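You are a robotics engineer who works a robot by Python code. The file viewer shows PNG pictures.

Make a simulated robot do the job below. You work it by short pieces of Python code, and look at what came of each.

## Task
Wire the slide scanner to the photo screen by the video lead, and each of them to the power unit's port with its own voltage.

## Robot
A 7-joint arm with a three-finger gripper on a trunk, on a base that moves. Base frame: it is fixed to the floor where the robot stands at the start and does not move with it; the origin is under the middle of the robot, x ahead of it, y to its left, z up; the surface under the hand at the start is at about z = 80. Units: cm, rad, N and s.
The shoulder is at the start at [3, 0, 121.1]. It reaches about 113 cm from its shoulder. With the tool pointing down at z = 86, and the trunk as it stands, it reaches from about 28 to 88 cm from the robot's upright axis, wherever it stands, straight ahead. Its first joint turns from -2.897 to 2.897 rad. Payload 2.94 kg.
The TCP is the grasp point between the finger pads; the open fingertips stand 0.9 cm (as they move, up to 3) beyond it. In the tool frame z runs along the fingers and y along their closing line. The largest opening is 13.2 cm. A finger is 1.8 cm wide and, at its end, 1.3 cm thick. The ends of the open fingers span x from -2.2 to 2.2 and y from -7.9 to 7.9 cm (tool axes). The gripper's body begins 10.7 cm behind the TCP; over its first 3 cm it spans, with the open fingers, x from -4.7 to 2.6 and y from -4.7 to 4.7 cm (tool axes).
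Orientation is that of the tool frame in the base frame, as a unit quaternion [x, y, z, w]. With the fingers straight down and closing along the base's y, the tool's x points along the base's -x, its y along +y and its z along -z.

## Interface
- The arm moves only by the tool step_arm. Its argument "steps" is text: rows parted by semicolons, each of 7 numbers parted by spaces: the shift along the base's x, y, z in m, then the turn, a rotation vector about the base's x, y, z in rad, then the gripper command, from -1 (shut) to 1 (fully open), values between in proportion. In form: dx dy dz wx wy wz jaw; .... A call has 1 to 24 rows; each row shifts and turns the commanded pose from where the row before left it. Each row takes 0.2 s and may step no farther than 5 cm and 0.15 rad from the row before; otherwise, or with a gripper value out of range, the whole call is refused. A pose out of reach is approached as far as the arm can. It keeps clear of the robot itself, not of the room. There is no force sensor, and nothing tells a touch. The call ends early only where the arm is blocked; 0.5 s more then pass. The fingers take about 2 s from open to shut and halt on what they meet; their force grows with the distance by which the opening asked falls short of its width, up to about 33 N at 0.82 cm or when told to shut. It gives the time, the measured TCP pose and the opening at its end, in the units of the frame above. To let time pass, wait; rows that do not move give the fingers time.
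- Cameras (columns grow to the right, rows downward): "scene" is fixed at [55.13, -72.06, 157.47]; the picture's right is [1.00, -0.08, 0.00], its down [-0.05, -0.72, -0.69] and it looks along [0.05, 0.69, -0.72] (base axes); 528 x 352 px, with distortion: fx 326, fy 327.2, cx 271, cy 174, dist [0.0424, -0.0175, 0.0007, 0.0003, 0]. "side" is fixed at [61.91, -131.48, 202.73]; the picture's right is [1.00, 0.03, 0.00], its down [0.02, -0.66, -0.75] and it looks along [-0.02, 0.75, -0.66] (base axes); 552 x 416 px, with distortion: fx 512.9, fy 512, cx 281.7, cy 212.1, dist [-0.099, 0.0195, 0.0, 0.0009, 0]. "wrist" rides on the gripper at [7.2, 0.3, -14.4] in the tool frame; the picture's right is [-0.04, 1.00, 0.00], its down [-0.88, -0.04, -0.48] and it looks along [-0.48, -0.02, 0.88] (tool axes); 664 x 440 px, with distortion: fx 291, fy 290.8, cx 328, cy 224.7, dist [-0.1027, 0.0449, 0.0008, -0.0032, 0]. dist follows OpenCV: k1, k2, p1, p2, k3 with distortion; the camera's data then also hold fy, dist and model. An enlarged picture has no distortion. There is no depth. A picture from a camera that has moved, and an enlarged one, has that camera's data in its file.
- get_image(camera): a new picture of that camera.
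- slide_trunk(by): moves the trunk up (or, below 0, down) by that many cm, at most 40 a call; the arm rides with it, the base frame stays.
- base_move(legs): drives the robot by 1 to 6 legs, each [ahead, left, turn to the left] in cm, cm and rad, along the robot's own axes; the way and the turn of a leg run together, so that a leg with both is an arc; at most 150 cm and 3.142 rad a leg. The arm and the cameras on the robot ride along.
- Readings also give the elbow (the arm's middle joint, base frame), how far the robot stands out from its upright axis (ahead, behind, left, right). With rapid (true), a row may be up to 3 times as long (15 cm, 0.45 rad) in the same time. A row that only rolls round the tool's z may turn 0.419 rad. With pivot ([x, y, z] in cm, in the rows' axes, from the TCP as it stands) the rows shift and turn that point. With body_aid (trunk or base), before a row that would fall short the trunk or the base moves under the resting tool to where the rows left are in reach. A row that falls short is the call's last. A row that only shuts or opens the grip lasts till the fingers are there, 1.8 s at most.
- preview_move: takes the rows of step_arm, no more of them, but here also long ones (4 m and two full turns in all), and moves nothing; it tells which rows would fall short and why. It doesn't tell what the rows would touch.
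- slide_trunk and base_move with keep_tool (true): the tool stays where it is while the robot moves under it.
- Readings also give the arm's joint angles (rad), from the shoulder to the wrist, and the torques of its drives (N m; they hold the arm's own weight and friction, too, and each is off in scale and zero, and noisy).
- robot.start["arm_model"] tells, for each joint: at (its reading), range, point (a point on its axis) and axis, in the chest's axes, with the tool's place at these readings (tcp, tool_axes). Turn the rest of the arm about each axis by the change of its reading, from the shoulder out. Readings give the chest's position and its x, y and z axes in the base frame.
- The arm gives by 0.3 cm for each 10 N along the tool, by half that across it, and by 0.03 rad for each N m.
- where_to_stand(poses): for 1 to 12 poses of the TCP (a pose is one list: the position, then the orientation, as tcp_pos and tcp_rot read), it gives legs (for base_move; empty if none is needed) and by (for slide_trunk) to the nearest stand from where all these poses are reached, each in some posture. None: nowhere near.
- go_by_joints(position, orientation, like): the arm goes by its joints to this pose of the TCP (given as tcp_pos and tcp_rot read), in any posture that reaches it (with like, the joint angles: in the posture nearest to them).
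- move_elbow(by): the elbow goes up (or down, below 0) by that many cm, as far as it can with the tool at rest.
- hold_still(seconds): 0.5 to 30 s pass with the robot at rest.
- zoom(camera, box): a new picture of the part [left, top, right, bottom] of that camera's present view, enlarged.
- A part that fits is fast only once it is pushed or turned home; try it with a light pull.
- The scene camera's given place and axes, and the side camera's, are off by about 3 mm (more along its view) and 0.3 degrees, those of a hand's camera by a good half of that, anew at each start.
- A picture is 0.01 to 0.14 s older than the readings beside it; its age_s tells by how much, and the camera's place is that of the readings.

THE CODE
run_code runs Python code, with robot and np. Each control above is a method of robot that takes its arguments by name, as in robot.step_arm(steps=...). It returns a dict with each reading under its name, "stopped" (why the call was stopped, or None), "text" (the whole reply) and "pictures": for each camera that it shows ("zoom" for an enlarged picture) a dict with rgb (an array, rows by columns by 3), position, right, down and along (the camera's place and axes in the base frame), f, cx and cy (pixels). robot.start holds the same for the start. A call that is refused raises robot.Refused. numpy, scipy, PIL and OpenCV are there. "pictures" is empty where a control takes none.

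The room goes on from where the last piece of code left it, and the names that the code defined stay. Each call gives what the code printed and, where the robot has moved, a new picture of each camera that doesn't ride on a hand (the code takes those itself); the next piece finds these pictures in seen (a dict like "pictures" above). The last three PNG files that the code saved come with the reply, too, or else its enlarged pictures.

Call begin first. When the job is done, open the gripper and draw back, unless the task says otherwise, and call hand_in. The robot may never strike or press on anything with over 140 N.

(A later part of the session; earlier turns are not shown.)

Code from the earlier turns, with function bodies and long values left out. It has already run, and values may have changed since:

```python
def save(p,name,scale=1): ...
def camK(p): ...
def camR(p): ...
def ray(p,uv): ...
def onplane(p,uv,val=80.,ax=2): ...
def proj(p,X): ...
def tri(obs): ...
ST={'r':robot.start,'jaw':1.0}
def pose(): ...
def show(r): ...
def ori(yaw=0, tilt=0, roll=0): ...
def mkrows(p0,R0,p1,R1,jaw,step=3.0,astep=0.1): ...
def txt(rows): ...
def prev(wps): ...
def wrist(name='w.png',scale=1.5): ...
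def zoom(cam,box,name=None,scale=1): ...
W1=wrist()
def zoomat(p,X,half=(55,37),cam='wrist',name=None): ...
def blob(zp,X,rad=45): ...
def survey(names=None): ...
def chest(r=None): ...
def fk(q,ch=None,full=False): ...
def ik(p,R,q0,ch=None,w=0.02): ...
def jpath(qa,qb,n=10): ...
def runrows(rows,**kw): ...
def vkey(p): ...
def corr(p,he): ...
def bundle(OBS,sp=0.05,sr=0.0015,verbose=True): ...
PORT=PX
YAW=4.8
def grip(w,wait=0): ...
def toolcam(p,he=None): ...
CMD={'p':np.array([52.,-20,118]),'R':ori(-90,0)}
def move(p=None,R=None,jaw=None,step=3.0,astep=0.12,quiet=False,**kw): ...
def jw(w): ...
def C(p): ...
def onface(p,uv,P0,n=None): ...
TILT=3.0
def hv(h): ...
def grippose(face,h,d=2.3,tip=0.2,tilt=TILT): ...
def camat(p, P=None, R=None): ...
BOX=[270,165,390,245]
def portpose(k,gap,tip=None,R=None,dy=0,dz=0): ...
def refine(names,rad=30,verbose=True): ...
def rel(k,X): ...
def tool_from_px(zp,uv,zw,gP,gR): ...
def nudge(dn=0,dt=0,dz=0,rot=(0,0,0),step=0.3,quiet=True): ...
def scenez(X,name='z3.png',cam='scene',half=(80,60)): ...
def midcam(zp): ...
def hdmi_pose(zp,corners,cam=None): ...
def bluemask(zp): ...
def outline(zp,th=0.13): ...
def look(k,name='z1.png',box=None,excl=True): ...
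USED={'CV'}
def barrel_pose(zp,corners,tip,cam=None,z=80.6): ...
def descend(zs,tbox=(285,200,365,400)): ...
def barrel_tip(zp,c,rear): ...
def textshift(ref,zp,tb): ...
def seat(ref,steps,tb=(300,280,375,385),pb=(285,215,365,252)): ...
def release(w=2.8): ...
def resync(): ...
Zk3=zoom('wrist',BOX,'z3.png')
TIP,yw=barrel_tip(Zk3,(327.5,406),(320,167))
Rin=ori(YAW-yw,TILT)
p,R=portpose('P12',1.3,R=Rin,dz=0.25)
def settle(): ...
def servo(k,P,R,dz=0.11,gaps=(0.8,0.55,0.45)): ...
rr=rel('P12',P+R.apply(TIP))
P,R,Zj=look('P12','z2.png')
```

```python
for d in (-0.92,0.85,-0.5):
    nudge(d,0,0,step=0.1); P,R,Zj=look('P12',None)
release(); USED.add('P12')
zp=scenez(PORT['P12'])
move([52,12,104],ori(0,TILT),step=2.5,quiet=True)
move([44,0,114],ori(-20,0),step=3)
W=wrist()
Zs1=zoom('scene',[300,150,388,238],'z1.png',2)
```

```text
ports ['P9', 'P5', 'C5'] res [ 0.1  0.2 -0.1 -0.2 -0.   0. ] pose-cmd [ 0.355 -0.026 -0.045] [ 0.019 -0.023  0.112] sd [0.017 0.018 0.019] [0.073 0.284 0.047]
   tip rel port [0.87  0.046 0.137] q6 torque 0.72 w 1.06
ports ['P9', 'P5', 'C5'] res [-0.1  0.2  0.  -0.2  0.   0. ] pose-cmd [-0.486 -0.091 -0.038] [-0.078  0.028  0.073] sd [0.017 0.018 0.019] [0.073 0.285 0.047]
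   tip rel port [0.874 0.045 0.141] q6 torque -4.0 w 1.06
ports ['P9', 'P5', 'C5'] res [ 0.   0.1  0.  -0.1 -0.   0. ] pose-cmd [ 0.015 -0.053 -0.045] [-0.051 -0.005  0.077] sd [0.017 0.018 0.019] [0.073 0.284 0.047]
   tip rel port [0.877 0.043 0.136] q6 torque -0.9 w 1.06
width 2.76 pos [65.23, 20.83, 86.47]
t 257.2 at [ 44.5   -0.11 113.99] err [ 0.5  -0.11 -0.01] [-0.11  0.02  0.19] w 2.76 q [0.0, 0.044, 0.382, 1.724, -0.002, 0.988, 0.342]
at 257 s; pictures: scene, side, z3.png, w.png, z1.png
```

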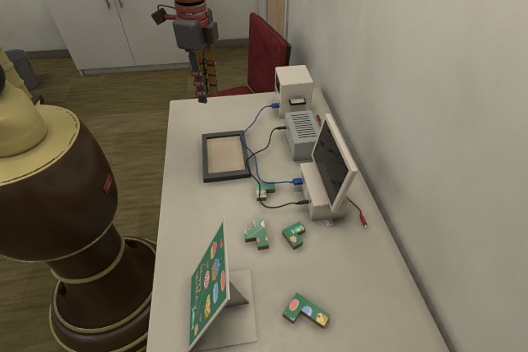

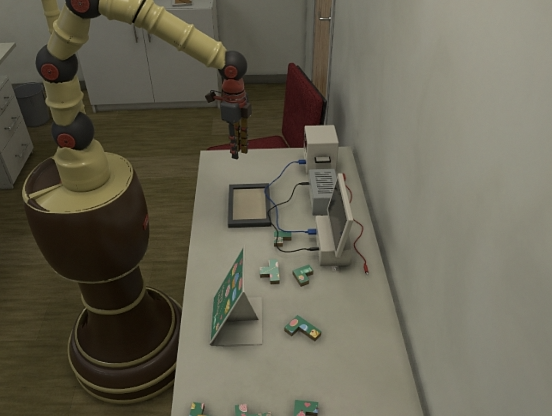

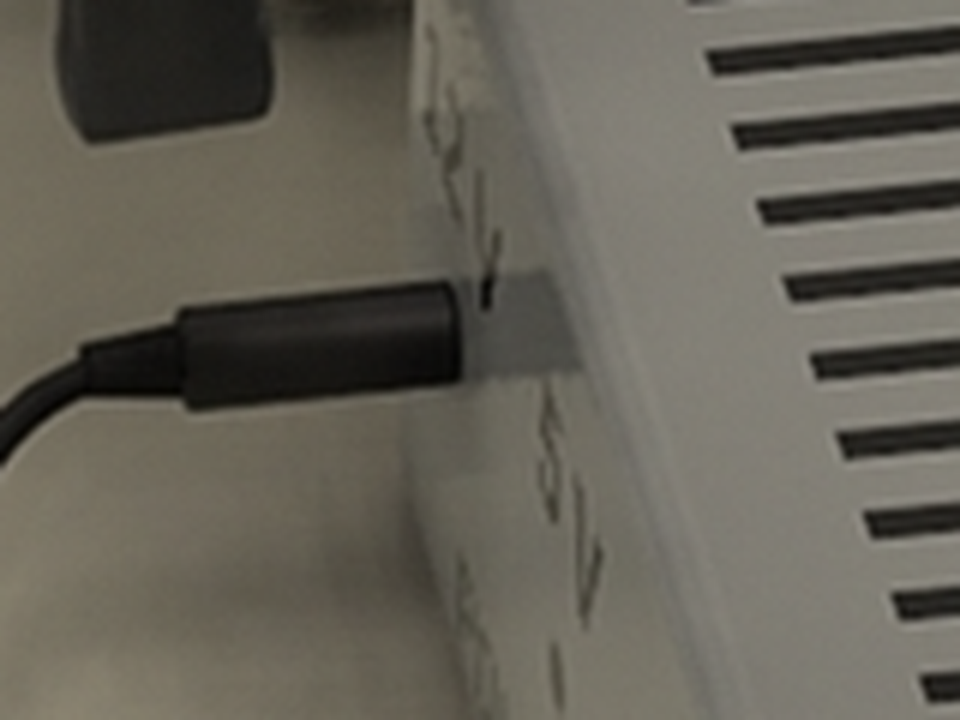

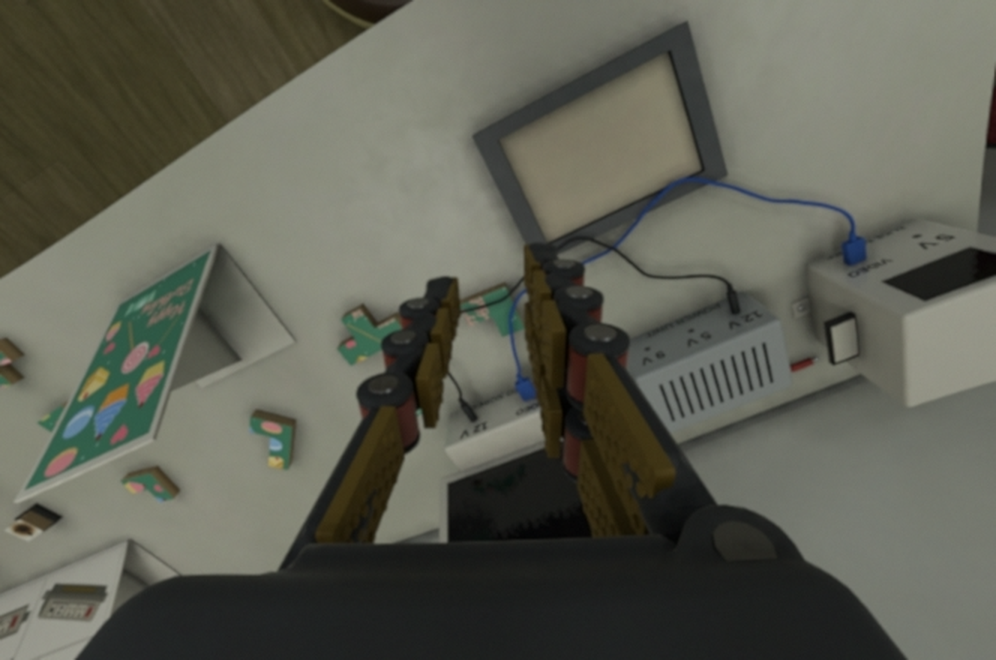

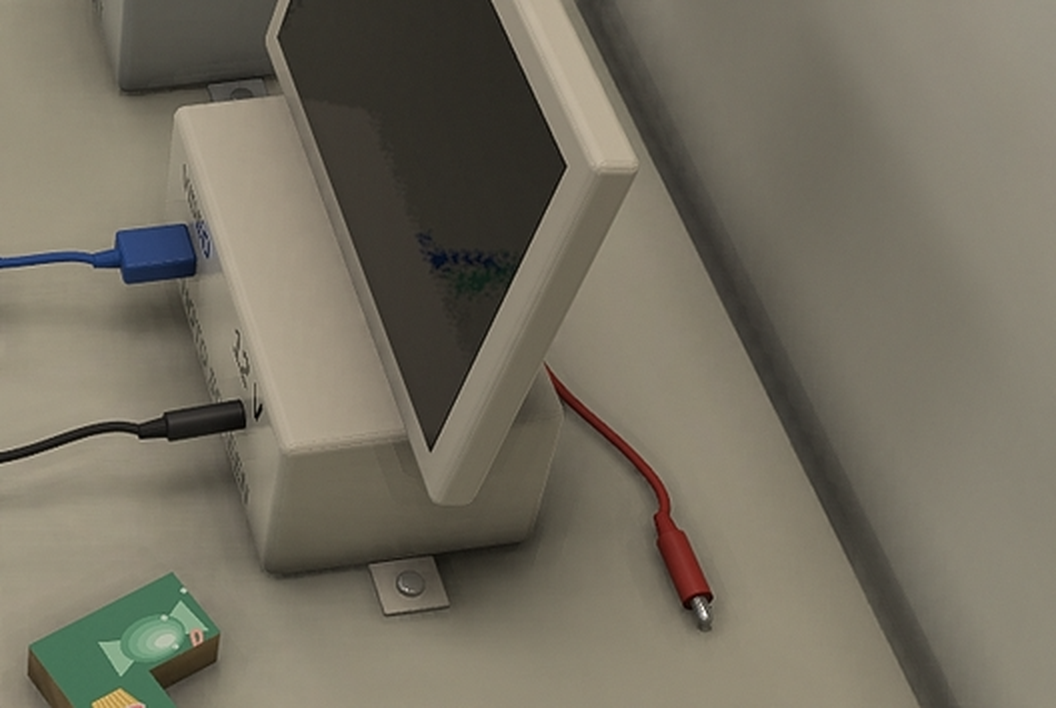

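```python
Zs2=zoom('side',[300,190,392,282],'z1.png',2)
print('red',[onplane(Zs1,(u/2,v/2),80.6) for u,v in [(672,535),(697,600),(706,630)]])
print('table back edge',[onplane(Zs1,(u/2,v/2),80.05) for u,v in [(920,706),(745,350),(640,160)]])
print('base back corner',onplane(Zs1,(533/2,538/2),80.05),'front',onplane(Zs1,(268/2,574/2),80.05))
print('top front corner',tri([(Zs1,(597/2,167/2)),(C(W1),(213/1.5,478/1.5))]))
for y in (-19,-19.5,-20,-20.5): print(y,onplane(Zs1,(638/2,167/2),y,1),onplane(Zs1,(468/2,503/2),y-.3,1))
Rg=ori(-80,TILT)
print(robot.where_to_stand(poses=[[85.6,-17,83]+list(Rg.as_quat()),[84,0,135]+list(ori(-60,0).as_quat())])['text'])
for ch in ([1.5,-22,119],[1.5,-22,125],[2.5,-35,119],[1,-15,119]):
    q,e=ik(np.array([85.6,-17,83]),Rg,[0,1,0.2,0.8,0,1,1.4],ch=(np.array(ch,float),np.eye(3)))
    print(ch,q,e,fk(q,(np.array(ch,float),np.eye(3)),True)[2][3:6].ravel())
```

```text
red [array([ 85.636, -17.317,  80.6  ]), array([ 85.76 , -20.157,  80.6  ]), array([ 85.728, -21.423,  80.6  ])]
table back edge [array([ 92.406, -24.675,  80.05 ]), array([91.002, -8.499, 80.05 ]), array([89.626,  1.909, 80.05 ])]
base back corner [ 80.806 -16.68   80.05 ] front [ 70.993 -17.532  80.05 ]
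top front corner (array([ 78.999, -18.608, 102.165]), array([0.691, 0.691]))
-19 [ 79.872 -19.    101.639] [ 76.994 -19.3    85.952]
-19.5 [ 79.639 -19.5   102.165] [ 76.787 -19.8    86.63 ]
-20 [ 79.406 -20.    102.691] [ 76.58  -20.3    87.307]
-20.5 [ 79.173 -20.5   103.218] [ 76.372 -20.8    87.985]
legs: None
by: None
[1.5, -22, 119] [-0.079  1.215  0.187  0.695 -0.06   1.045  1.505] 1.048820593736e-05 [ 47.613 -18.586 126.738  61.096 -17.528 123.754  85.359 -15.621 109.764]
[1.5, -22, 125] [-0.079  1.329  0.172  0.631 -0.061  1.009  1.507] 1.5986042807075395e-05 [ 48.232 -18.537 128.062  61.602 -17.488 124.603  85.359 -15.621 109.764]
[2.5, -35, 119] [-0.237  1.27   0.148  0.637 -0.058  1.094  1.66 ] 1.8153727799329555e-05 [ 47.909 -24.658 125.177  61.164 -21.459 122.748  85.358 -15.621 109.764]
[1, -15, 119] [ 0.007  1.227  0.178  0.682 -0.059  1.049  1.418] 1.1491352700828676e-05 [ 47.342 -15.338 126.387  60.893 -15.441 123.528  85.359 -15.621 109.764]
at 257 s; pictures: scene, side, z1.png
```

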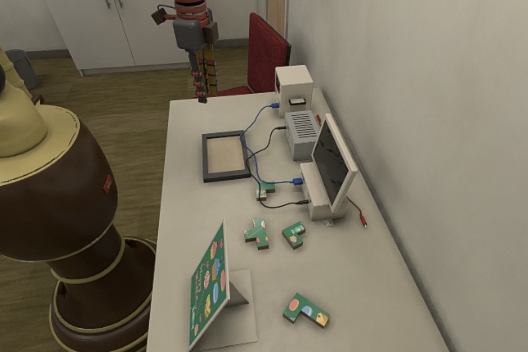

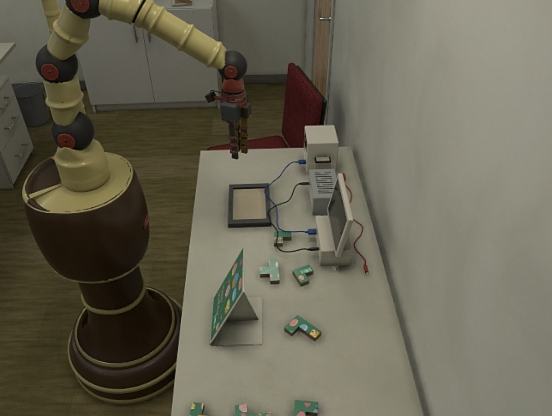

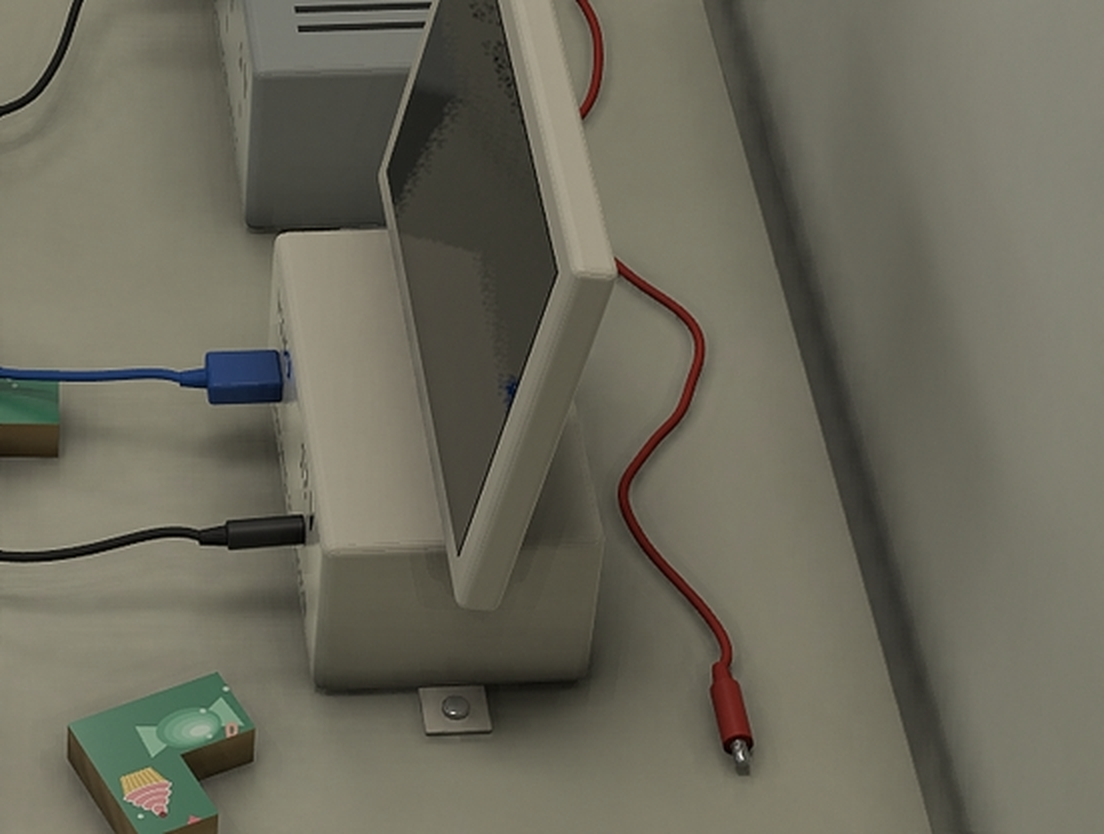

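```python
r=robot.base_move(legs=[[10,-8,0]]); ST['r']=r; print(r['text']); resync()
Rg=ori(-88.5,TILT)
move([58,-16,114],Rg,jaw=jw(3.0))
prev([([84,-20,110],Rg),([85.7,-18,104],Rg),([85.7,-18,95],Rg),([85.7,-18,83],Rg),([85.5,-16,108],Rg),([82,8,112],ori(-70,TILT))])
```

```text
clock: 259.3
tcp_pos: [54.23, -8.16, 114.13]
tcp_rot: [0.17, 0.986, -0.001, 0.0]
gripper_width: 2.76
joint angles: [0.0, 0.042, 0.382, 1.726, -0.003, 0.988, 0.342]
joint torques: [0.44, -18.4, -20.14, -11.71, 0.04, -0.06, 0.08]
elbow: [16.85, -7.95, 160.14]
trunk travel left (down, up): [-25.6, 28.4]
robot x, y, heading: [-0.08, -8.22, -0.003]
stands out: [59.3, 28.6, 27.5, 27.0]
chest position: [0.47, -7.97, 119.17]
chest axes: [[1.0, -0.0018, -0.004], [0.0018, 1.0, -0.0008], [0.004, 0.0008, 1.0]]
[[ 54.23  54.25  54.36  54.37  54.37]
 [ -8.16  -8.14  -7.98  -7.98  -7.98]
 [114.13 114.1  114.   113.98 113.99]]
t 263.9 at [ 57.89 -15.99 113.88] err [-0.11  0.01 -0.12] [-0.24 -0.29 -0.03] w 3.0 q [0.115, 0.133, 0.372, 1.616, -0.065, 1.009, 1.463]
every row is in reach
at 264 s; pictures: scene, side
```

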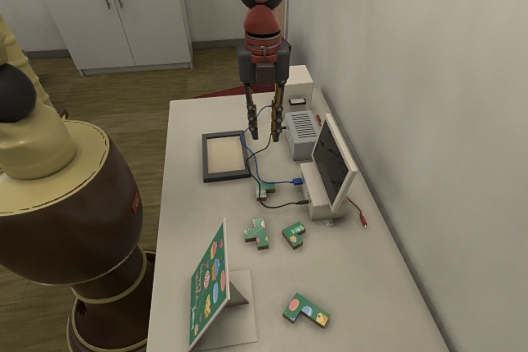

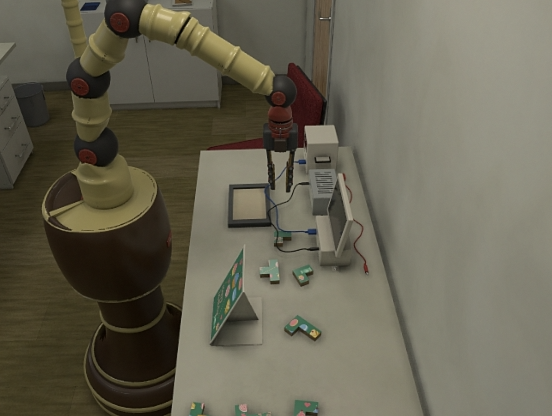

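```python
move([82,-20,111],Rg,step=2.5)
move([85.5,-18.5,106],Rg,step=1.5)
W=wrist(); Z=zoomat(W,[85.7,-18.8,80.6],name='z1.png')
Zh=zoom('side',[300,80,420,240],'z2.png',2)
```

```text
t 267.1 at [ 82.05 -19.83 110.87] err [ 0.05  0.17 -0.13] [-0.24 -0.13 -0.12] w 3.0 q [0.129, 0.848, 0.124, 0.819, -0.056, 1.337, 1.428]
t 269.3 at [ 85.57 -18.42 105.95] err [ 0.07  0.08 -0.05] [-0.24 -0.13 -0.12] w 3.0 q [0.106, 1.007, 0.087, 0.681, -0.056, 1.353, 1.449]
at 269 s; pictures: scene, side, w.png, z1.png, z2.png
```

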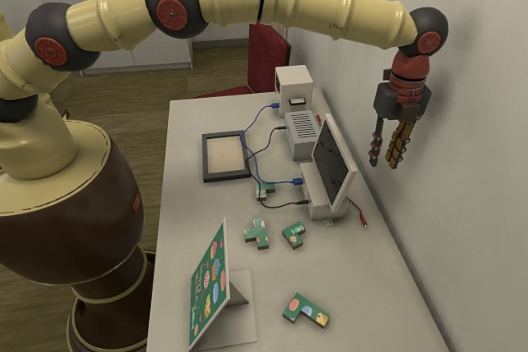

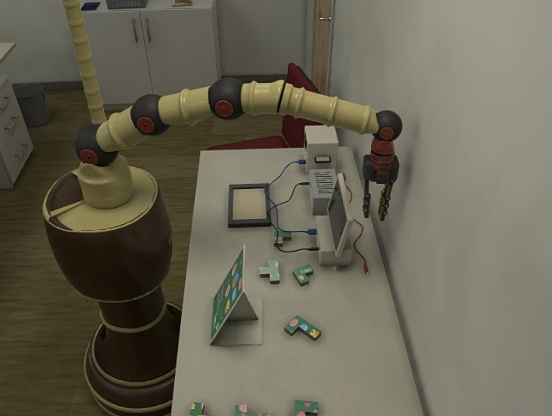

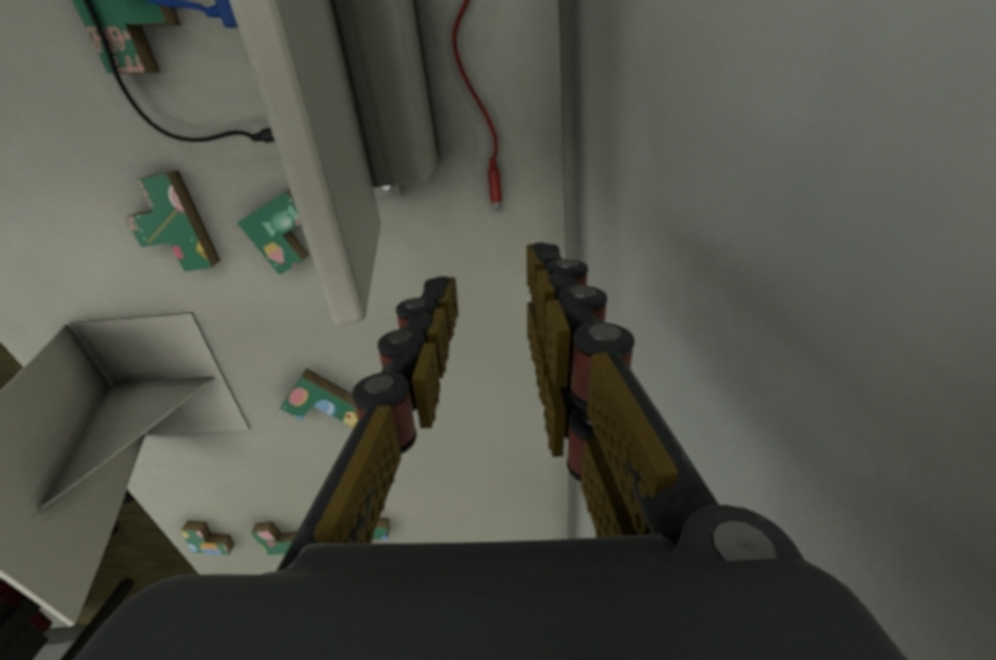

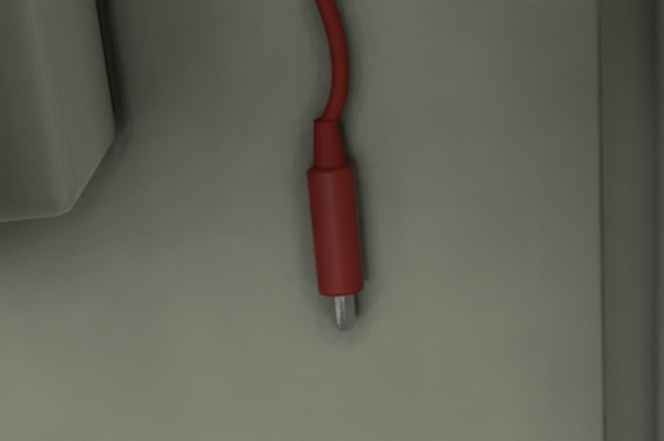

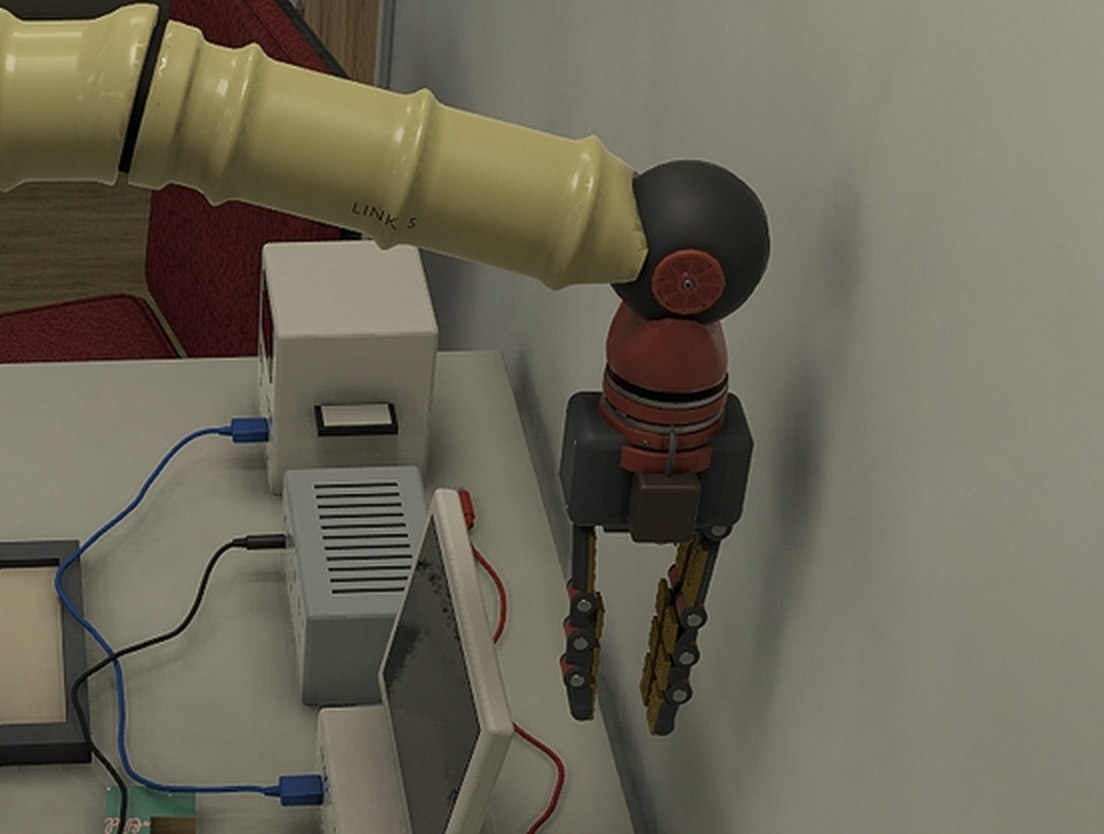

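```python
f,h=barrel_pose(Z,[(307,173),(353,170),(364,287),(318,291)],(345,331)); print(f)
cw=camat(W)
print('screen back top corner',tri([(cw,(361/1.5,320/1.5)),(Zs1,(638/2,167/2)),(Zs2,(617/2,275/2))]))
print('screen back top edge',onplane(cw,(280/1.5,0),102.3),'wall foot',onplane(cw,(583/1.5,200/1.5),80.05),'table edge',onplane(cw,(563/1.5,200/1.5),80.05))
gp,gR=grippose(f,h,d=2.3); print(gp)
move(gp+[0,0,12],gR,step=1.5)
move(gp+[0,0,7],gR,step=1)
W=wrist(); Z=zoomat(W,[85.7,-18.8,80.6],name='z1.png')
Zh=zoom('side',[300,130,420,290],'z2.png',2)
```

```text
face [ 85.781 -20.206  80.6  ] len 2.6292830482983987 w 1.0438111805400148 1.0834908018738414 tip len 0.9872707147701539 heading -85.25051236067485
[ 85.783 -20.213  80.6  ]
screen back top corner (array([ 79.367, -20.116, 102.443]), array([0.072, 0.264, 0.278]))
screen back top edge [ 78.524  -7.807 102.3  ] wall foot [ 93.713 -20.334  80.05 ] table edge [ 91.872 -20.326  80.05 ]
[ 85.58  -17.77   83.146]
t 271.4 at [ 85.6  -17.65  94.97] err [ 0.02   0.12  -0.176] [-0.42  0.27 -0.14] w 3.0 q [0.098, 1.072, 0.161, 0.707, -0.061, 1.19, 1.415]
t 272.9 at [ 85.63 -17.78  90.2 ] err [ 0.05  -0.01   0.054] [-0.42  0.26 -0.3 ] w 3.0 q [0.098, 1.127, 0.176, 0.688, -0.063, 1.138, 1.417]
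at 273 s; pictures: scene, side, w.png, z1.png, z2.png
```

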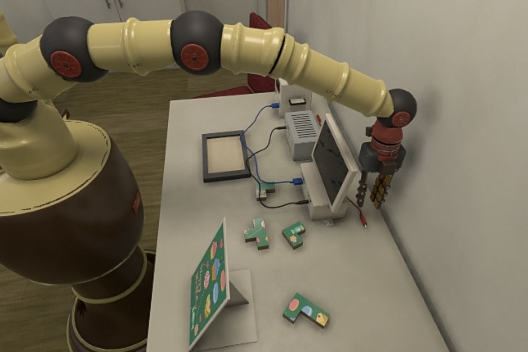

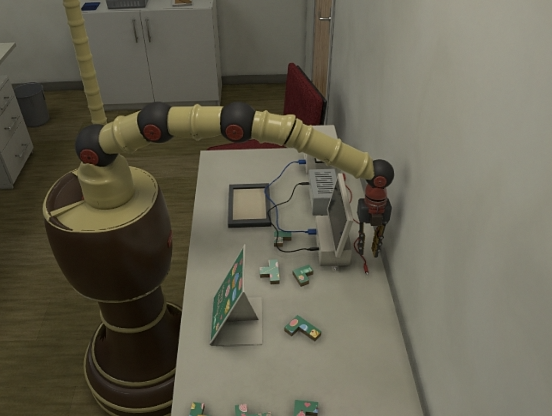

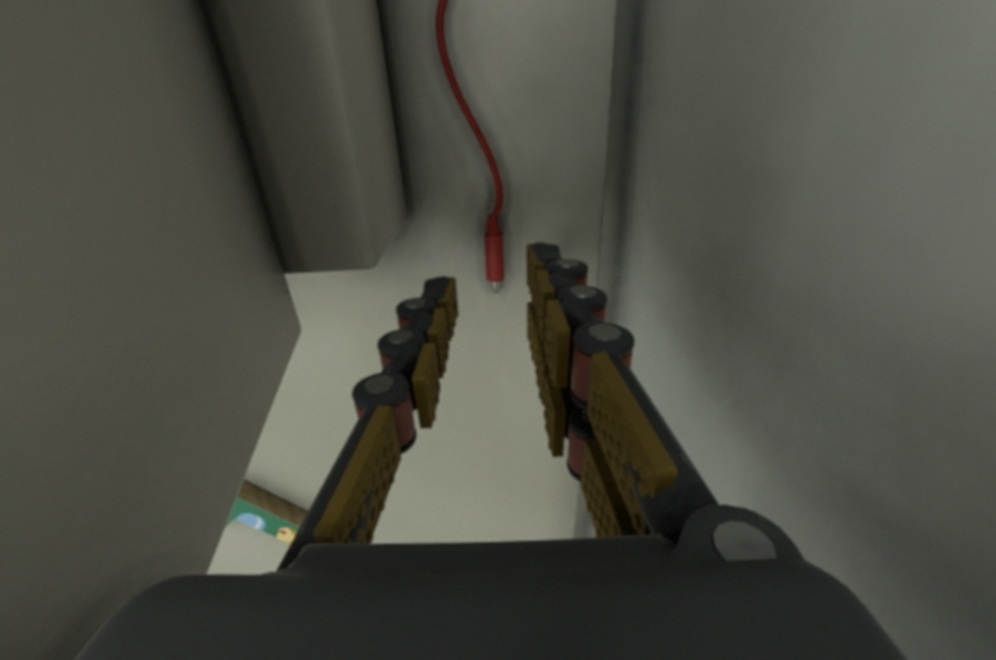

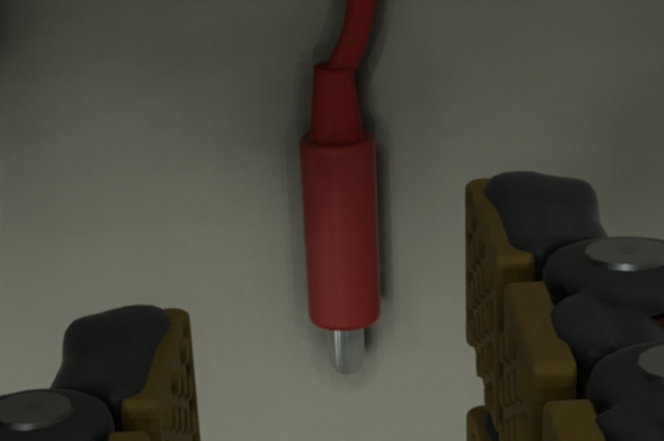

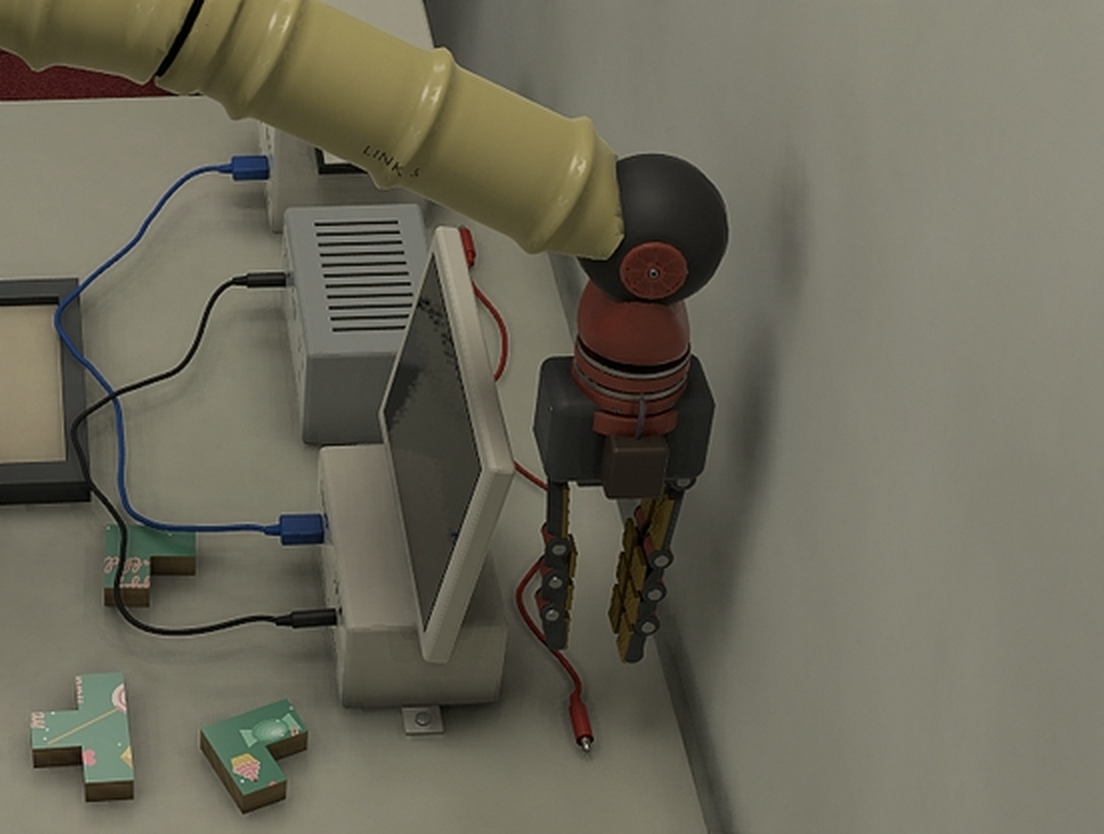

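```python
f,h=barrel_pose(Z,[(301,147),(374,145),(381,316),(310,318)],(348,375)); print(f)
gp,gR=grippose(f,h,d=2.33)
move(gp+[0,0,1.5],gR,step=1.0); grip(2.4,1)
Z=descend([0.5,0.2,0.05,-0.1]); save(Z,'z1.png')
```

```text
face [ 85.801 -20.08   80.6  ] len 2.643825195781098 w 1.040064093618463 1.0692802182721362 tip len 0.9664632745406248 heading -85.09823537496625
[ 85.798 -20.067  80.6  ]
t 274.7 at [ 85.51 -17.63  84.61] err [-0.076 -0.036 -0.036] [-0.41 -0.05  0.13] w 3.0 q [0.096, 1.192, 0.195, 0.667, -0.065, 1.07, 1.415]
width 2.49 pos [85.49, -17.62, 84.56]
0.5 z 83.61 shift  [-38.9, -25.61, -12.02]
0.2 z 83.26 shift (4, 11) [-38.99, -25.9, -12.3]
0.05 z 83.24 shift (3, 4) [-38.3, -26.05, -12.47]
-0.1 z 82.98 shift (0, 3) [-37.0, -25.42, -12.06]
at 279 s; pictures: scene, side, z1.png
```

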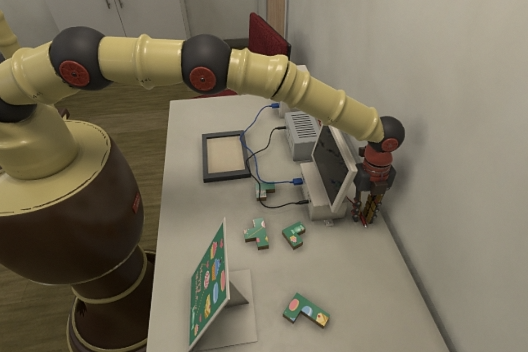

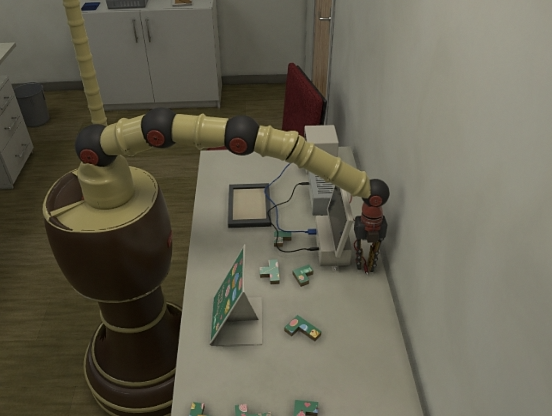

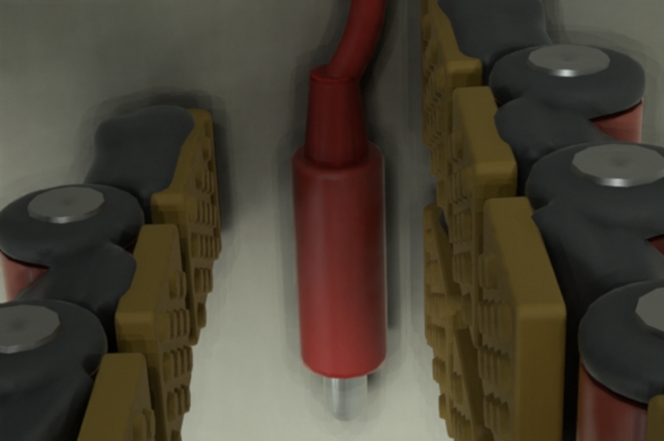

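```python
gp=gp-0.1*hv(h)+0.15*hv(h+90)
move(gp+[0,0,0.05],gR,step=0.3,quiet=True); move(gp+[0,0,-0.1],gR,step=0.3,quiet=True)
grip(0,2)
Zk=zoom('wrist',BOX,'z1.png'); GP=(pose(),CMD['p'].copy(),CMD['R'])
gP=np.array([GP[1][0],GP[1][1],83.02]); gRR=GP[2]
move(CMD['p']+[0,0,4],step=1,quiet=True)
move([85.4,-16,107],gR,step=1.5)
Zk2=zoom('wrist',BOX,'z2.png')
Zh=zoom('side',[290,90,430,290],'z3.png',2)
```

```text
width 1.08 pos [85.68, -17.52, 83.03]
t 286.4 at [ 85.32 -15.93 106.99] err [-0.08  0.07 -0.01] [-0.42  0.28  0.12] w 1.08 q [0.077, 0.984, 0.091, 0.695, -0.059, 1.358, 1.417]
at 286 s; pictures: scene, side, z1.png, z2.png, z3.png
```

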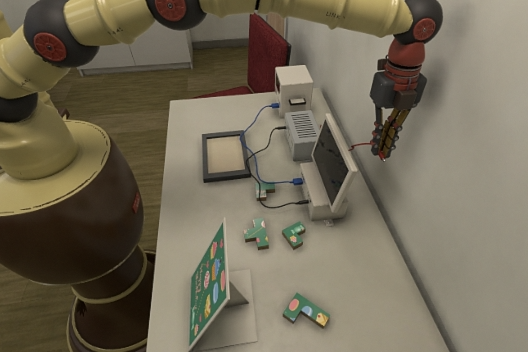

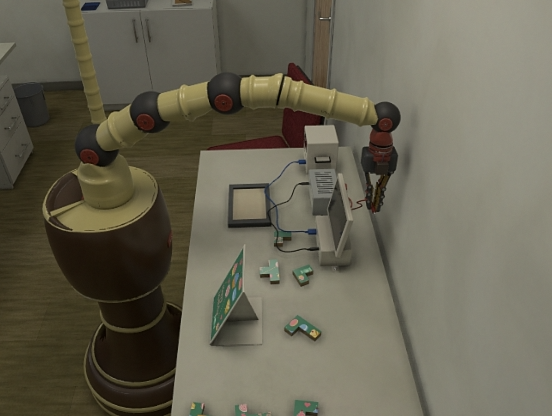

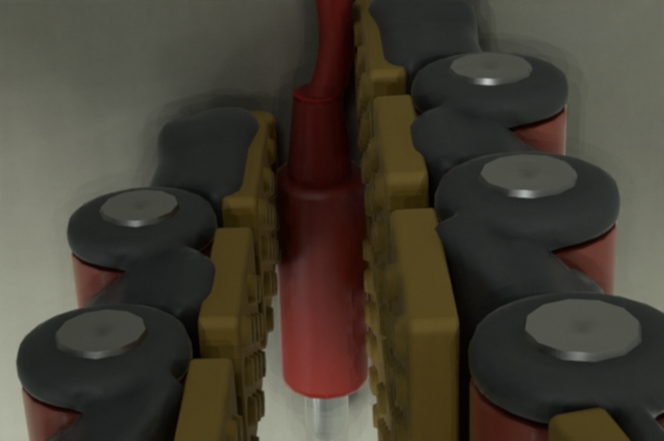

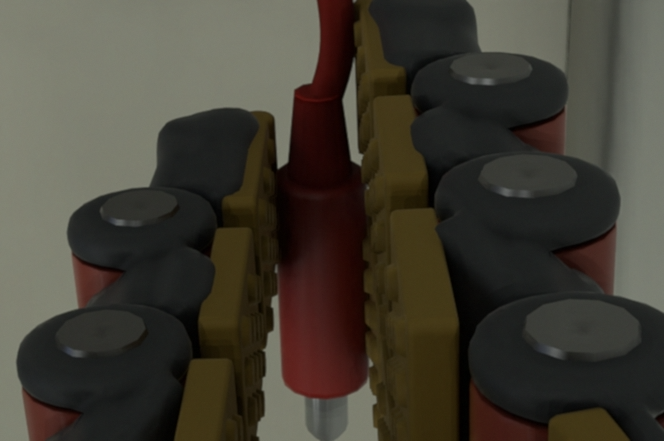

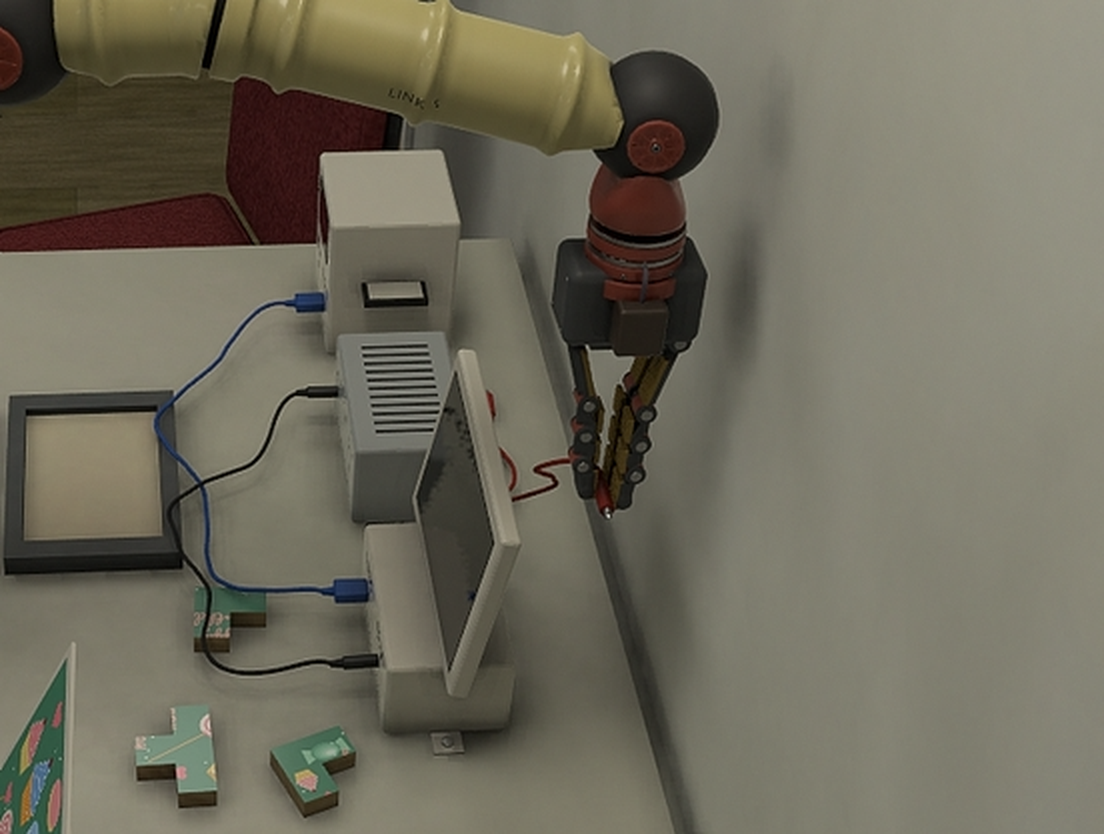

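```python
move([84,-6,111],ori(-85,TILT),step=1.5)
def trunk(by):
    c0=np.array(ST['r']['chest position']); r=robot.slide_trunk(by=by); ST['r']=r
    print('trunk',r['chest position'],r['trunk travel left (down, up)'],r['stopped']); resync()
trunk(12)
move([81.5,8,125],ori(-85,TILT),step=1.5)
trunk(15.5)
Zh=zoom('side',[270,0,430,240],'z3.png',2)
W=wrist()
```

```text
t 288.4 at [ 84.05  -5.75 110.86] err [ 0.05  0.25 -0.14] [-0.01  0.21  0.02] w 1.08 q [-0.045, 0.908, 0.096, 0.745, -0.054, 1.388, 1.538]
trunk [0.99, -7.96, 131.07] [-37.6, 16.4] None
[[ 84.17  84.02  84.02  84.03  84.02]
 [ -5.87  -5.78  -5.79  -5.77  -5.78]
 [122.81 122.9  122.9  122.9  122.91]]
t 294.6 at [ 81.19   7.83 125.08] err [-0.31 -0.17  0.08] [-0.16  0.04 -0.06] w 1.08 q [-0.22, 0.862, 0.091, 0.785, -0.052, 1.407, 1.71]
trunk [1.04, -7.77, 146.76] [-53.1, 0.9] None
[[ 81.23  81.29  81.3   81.31  81.29]
 [  7.95   7.9    7.89   7.91   7.9 ]
 [140.43 140.53 140.53 140.53 140.54]]
at 299 s; pictures: scene, side, z3.png, w.png
```

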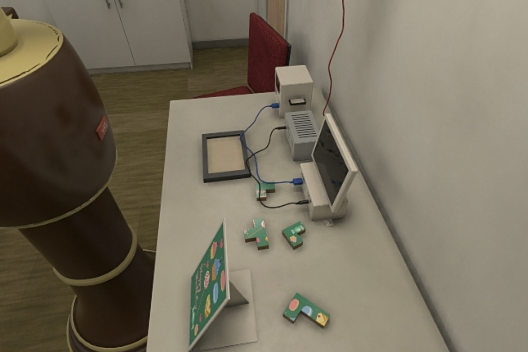

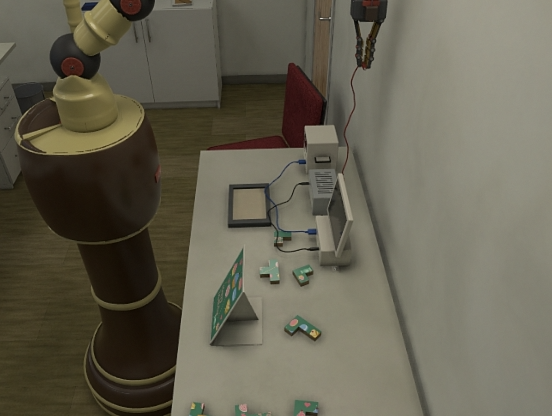

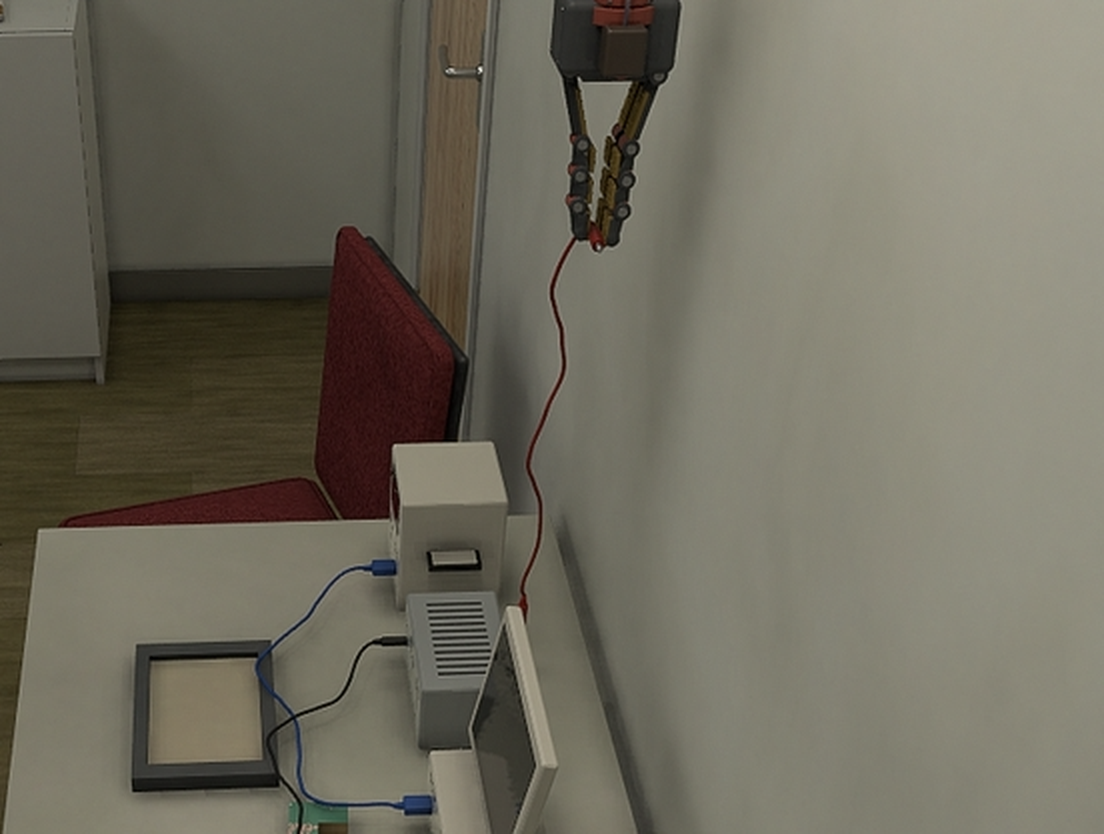

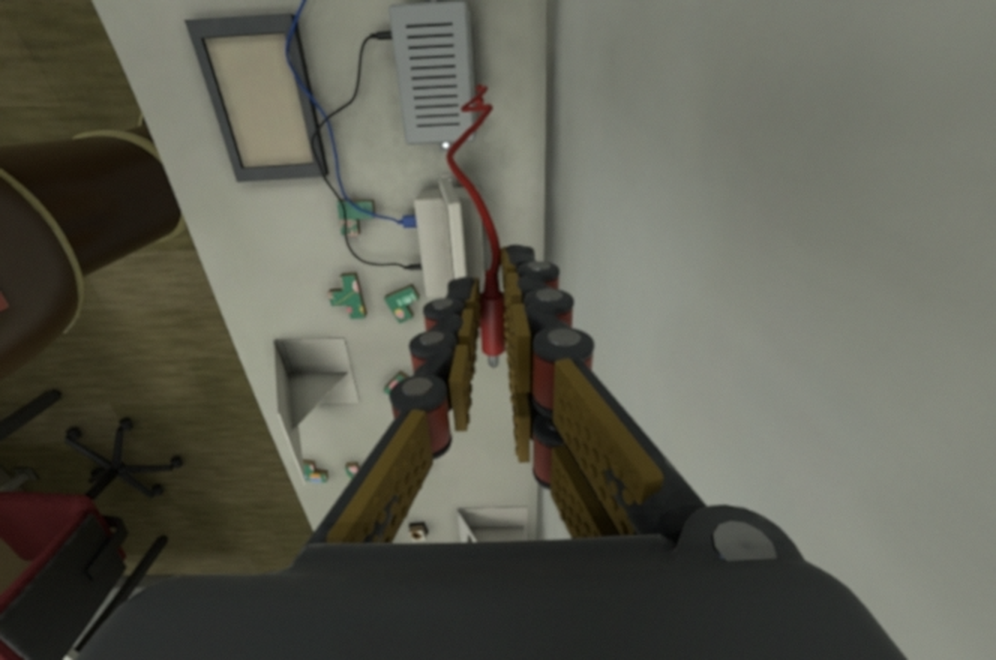

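```python
cw=camat(W)
print(tri([(cw,(482/1.5,90/1.5)),(Zh,(523/2,600/2))]))
prev([([80.5,8,145],ori(-85,TILT)),([76,8,149],ori(-85,TILT)),([50,8,149],ori(-85,TILT))])
move([80.5,8,145],ori(-85,TILT),step=1)
move([78.5,8,148],ori(-85,TILT),step=1)
Zh=zoom('side',[290,100,390,220],'z3.png',2)
W=wrist()
```

```text
(array([79.379, 14.617, 93.937]), array([0.321, 0.321]))
every row is in reach
t 303.3 at [ 80.54   8.14 145.07] err [0.04 0.14 0.07] [-0.    0.05 -0.06] w 1.08 q [-0.225, 0.846, 0.042, 0.782, -0.052, 1.475, 1.712]
t 304.6 at [ 78.47   8.17 148.07] err [-0.03  0.17  0.07] [-0.    0.05 -0.06] w 1.08 q [-0.229, 0.771, 0.051, 0.84, -0.052, 1.485, 1.716]
at 306 s; pictures: scene, side, z3.png, w.png
```

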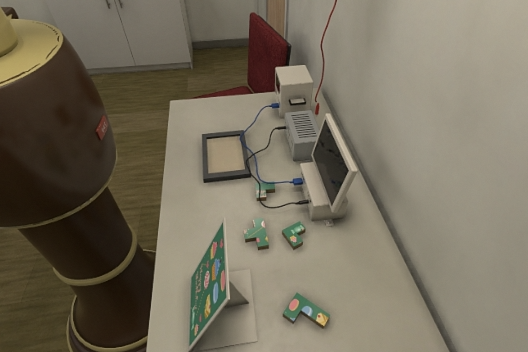

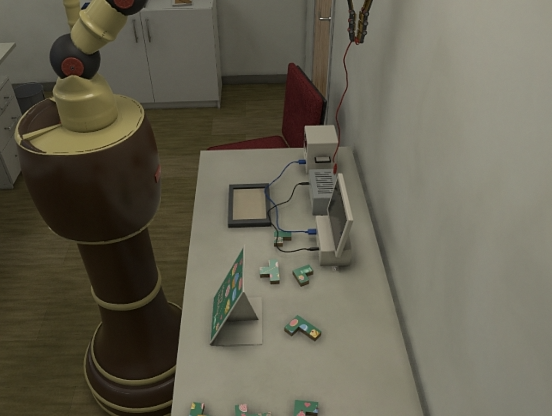

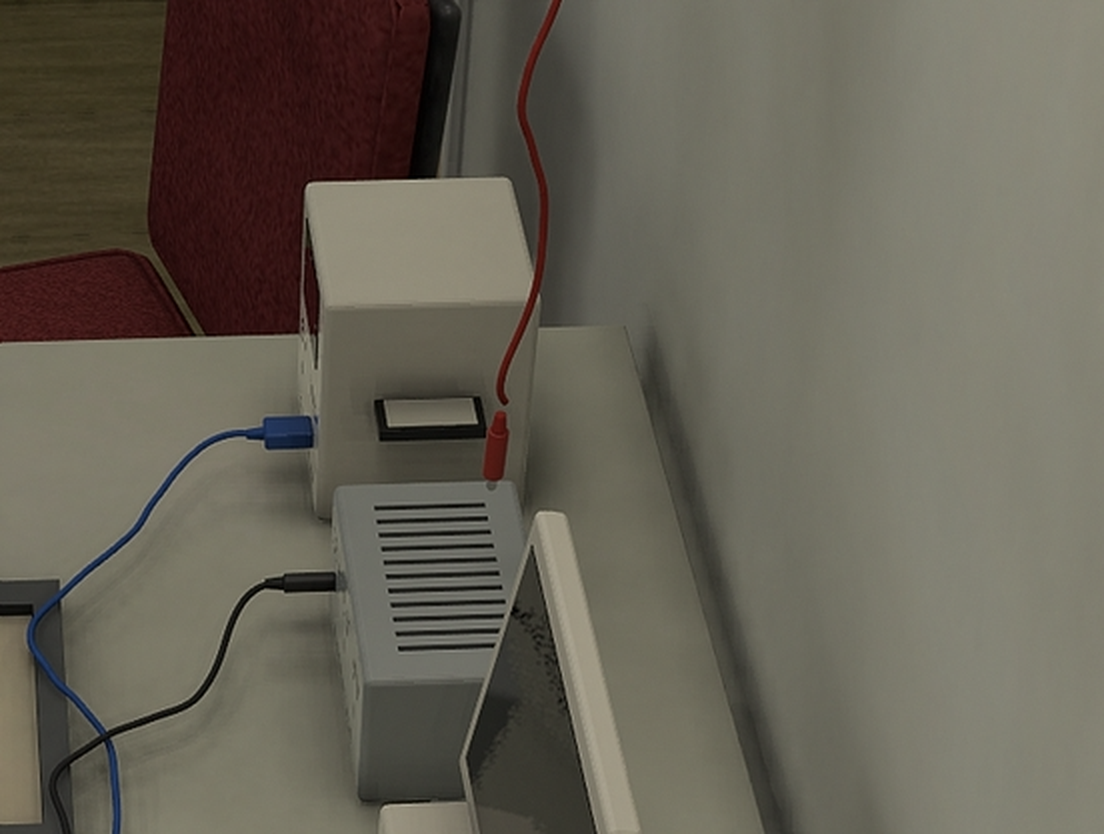

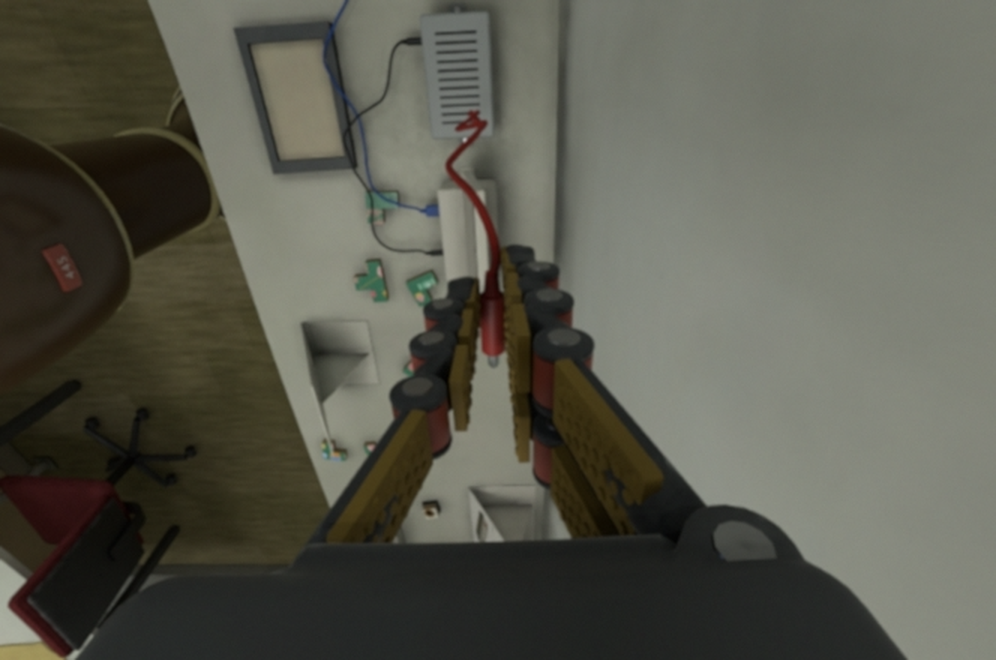

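```python
move([56,8,146],ori(-60,TILT),step=1.5)
r=robot.base_move(legs=[[-8,18,0]]); ST['r']=r; print(r['text']); resync()
move([40,14,141],ori(55,TILT),step=1.2,astep=0.08)
ST['r']=robot.hold_still(seconds=3)
W=wrist()
Zh=zoom('side',[170,100,300,260],'z3.png',2)
```

```text
t 311.7 at [ 55.9    8.06 146.17] err [-0.1   0.06  0.17] [0.05 0.06 0.1 ] w 1.08 q [-0.319, 0.115, 0.304, 1.606, -0.054, 1.105, 1.388]
clock: 314.1
tcp_pos: [47.69, 26.03, 146.22]
tcp_rot: [0.497, 0.867, -0.014, 0.022]
gripper_width: 1.08
joint angles: [-0.321, 0.112, 0.305, 1.609, -0.056, 1.103, 1.389]
joint torques: [1.02, -19.64, -20.88, -12.94, -0.13, -0.08, 0.06]
elbow: [9.17, 14.39, 187.62]
trunk travel left (down, up): [-53.1, 0.9]
robot x, y, heading: [-8.24, 9.61, 0.003]
stands out: [60.9, 29.2, 28.0, 27.0]
chest position: [-7.45, 9.98, 146.61]
chest axes: [[1.0, 0.0014, -0.0037], [-0.0014, 1.0, -0.0029], [0.0037, 0.0029, 1.0]]
[[ 47.69  47.88  47.81  47.86  47.85]
 [ 26.03  25.74  25.99  25.79  25.82]
 [146.22 146.13 146.13 146.13 146.12]]
t 321.7 at [ 39.78  13.99 140.95] err [-0.22 -0.01 -0.05] [-0.38  0.22  0.03] w 1.08 q [-0.075, -0.11, 0.408, 1.906, 0.047, 0.906, -0.913]
at 325 s; pictures: scene, side, w.png, z3.png
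```

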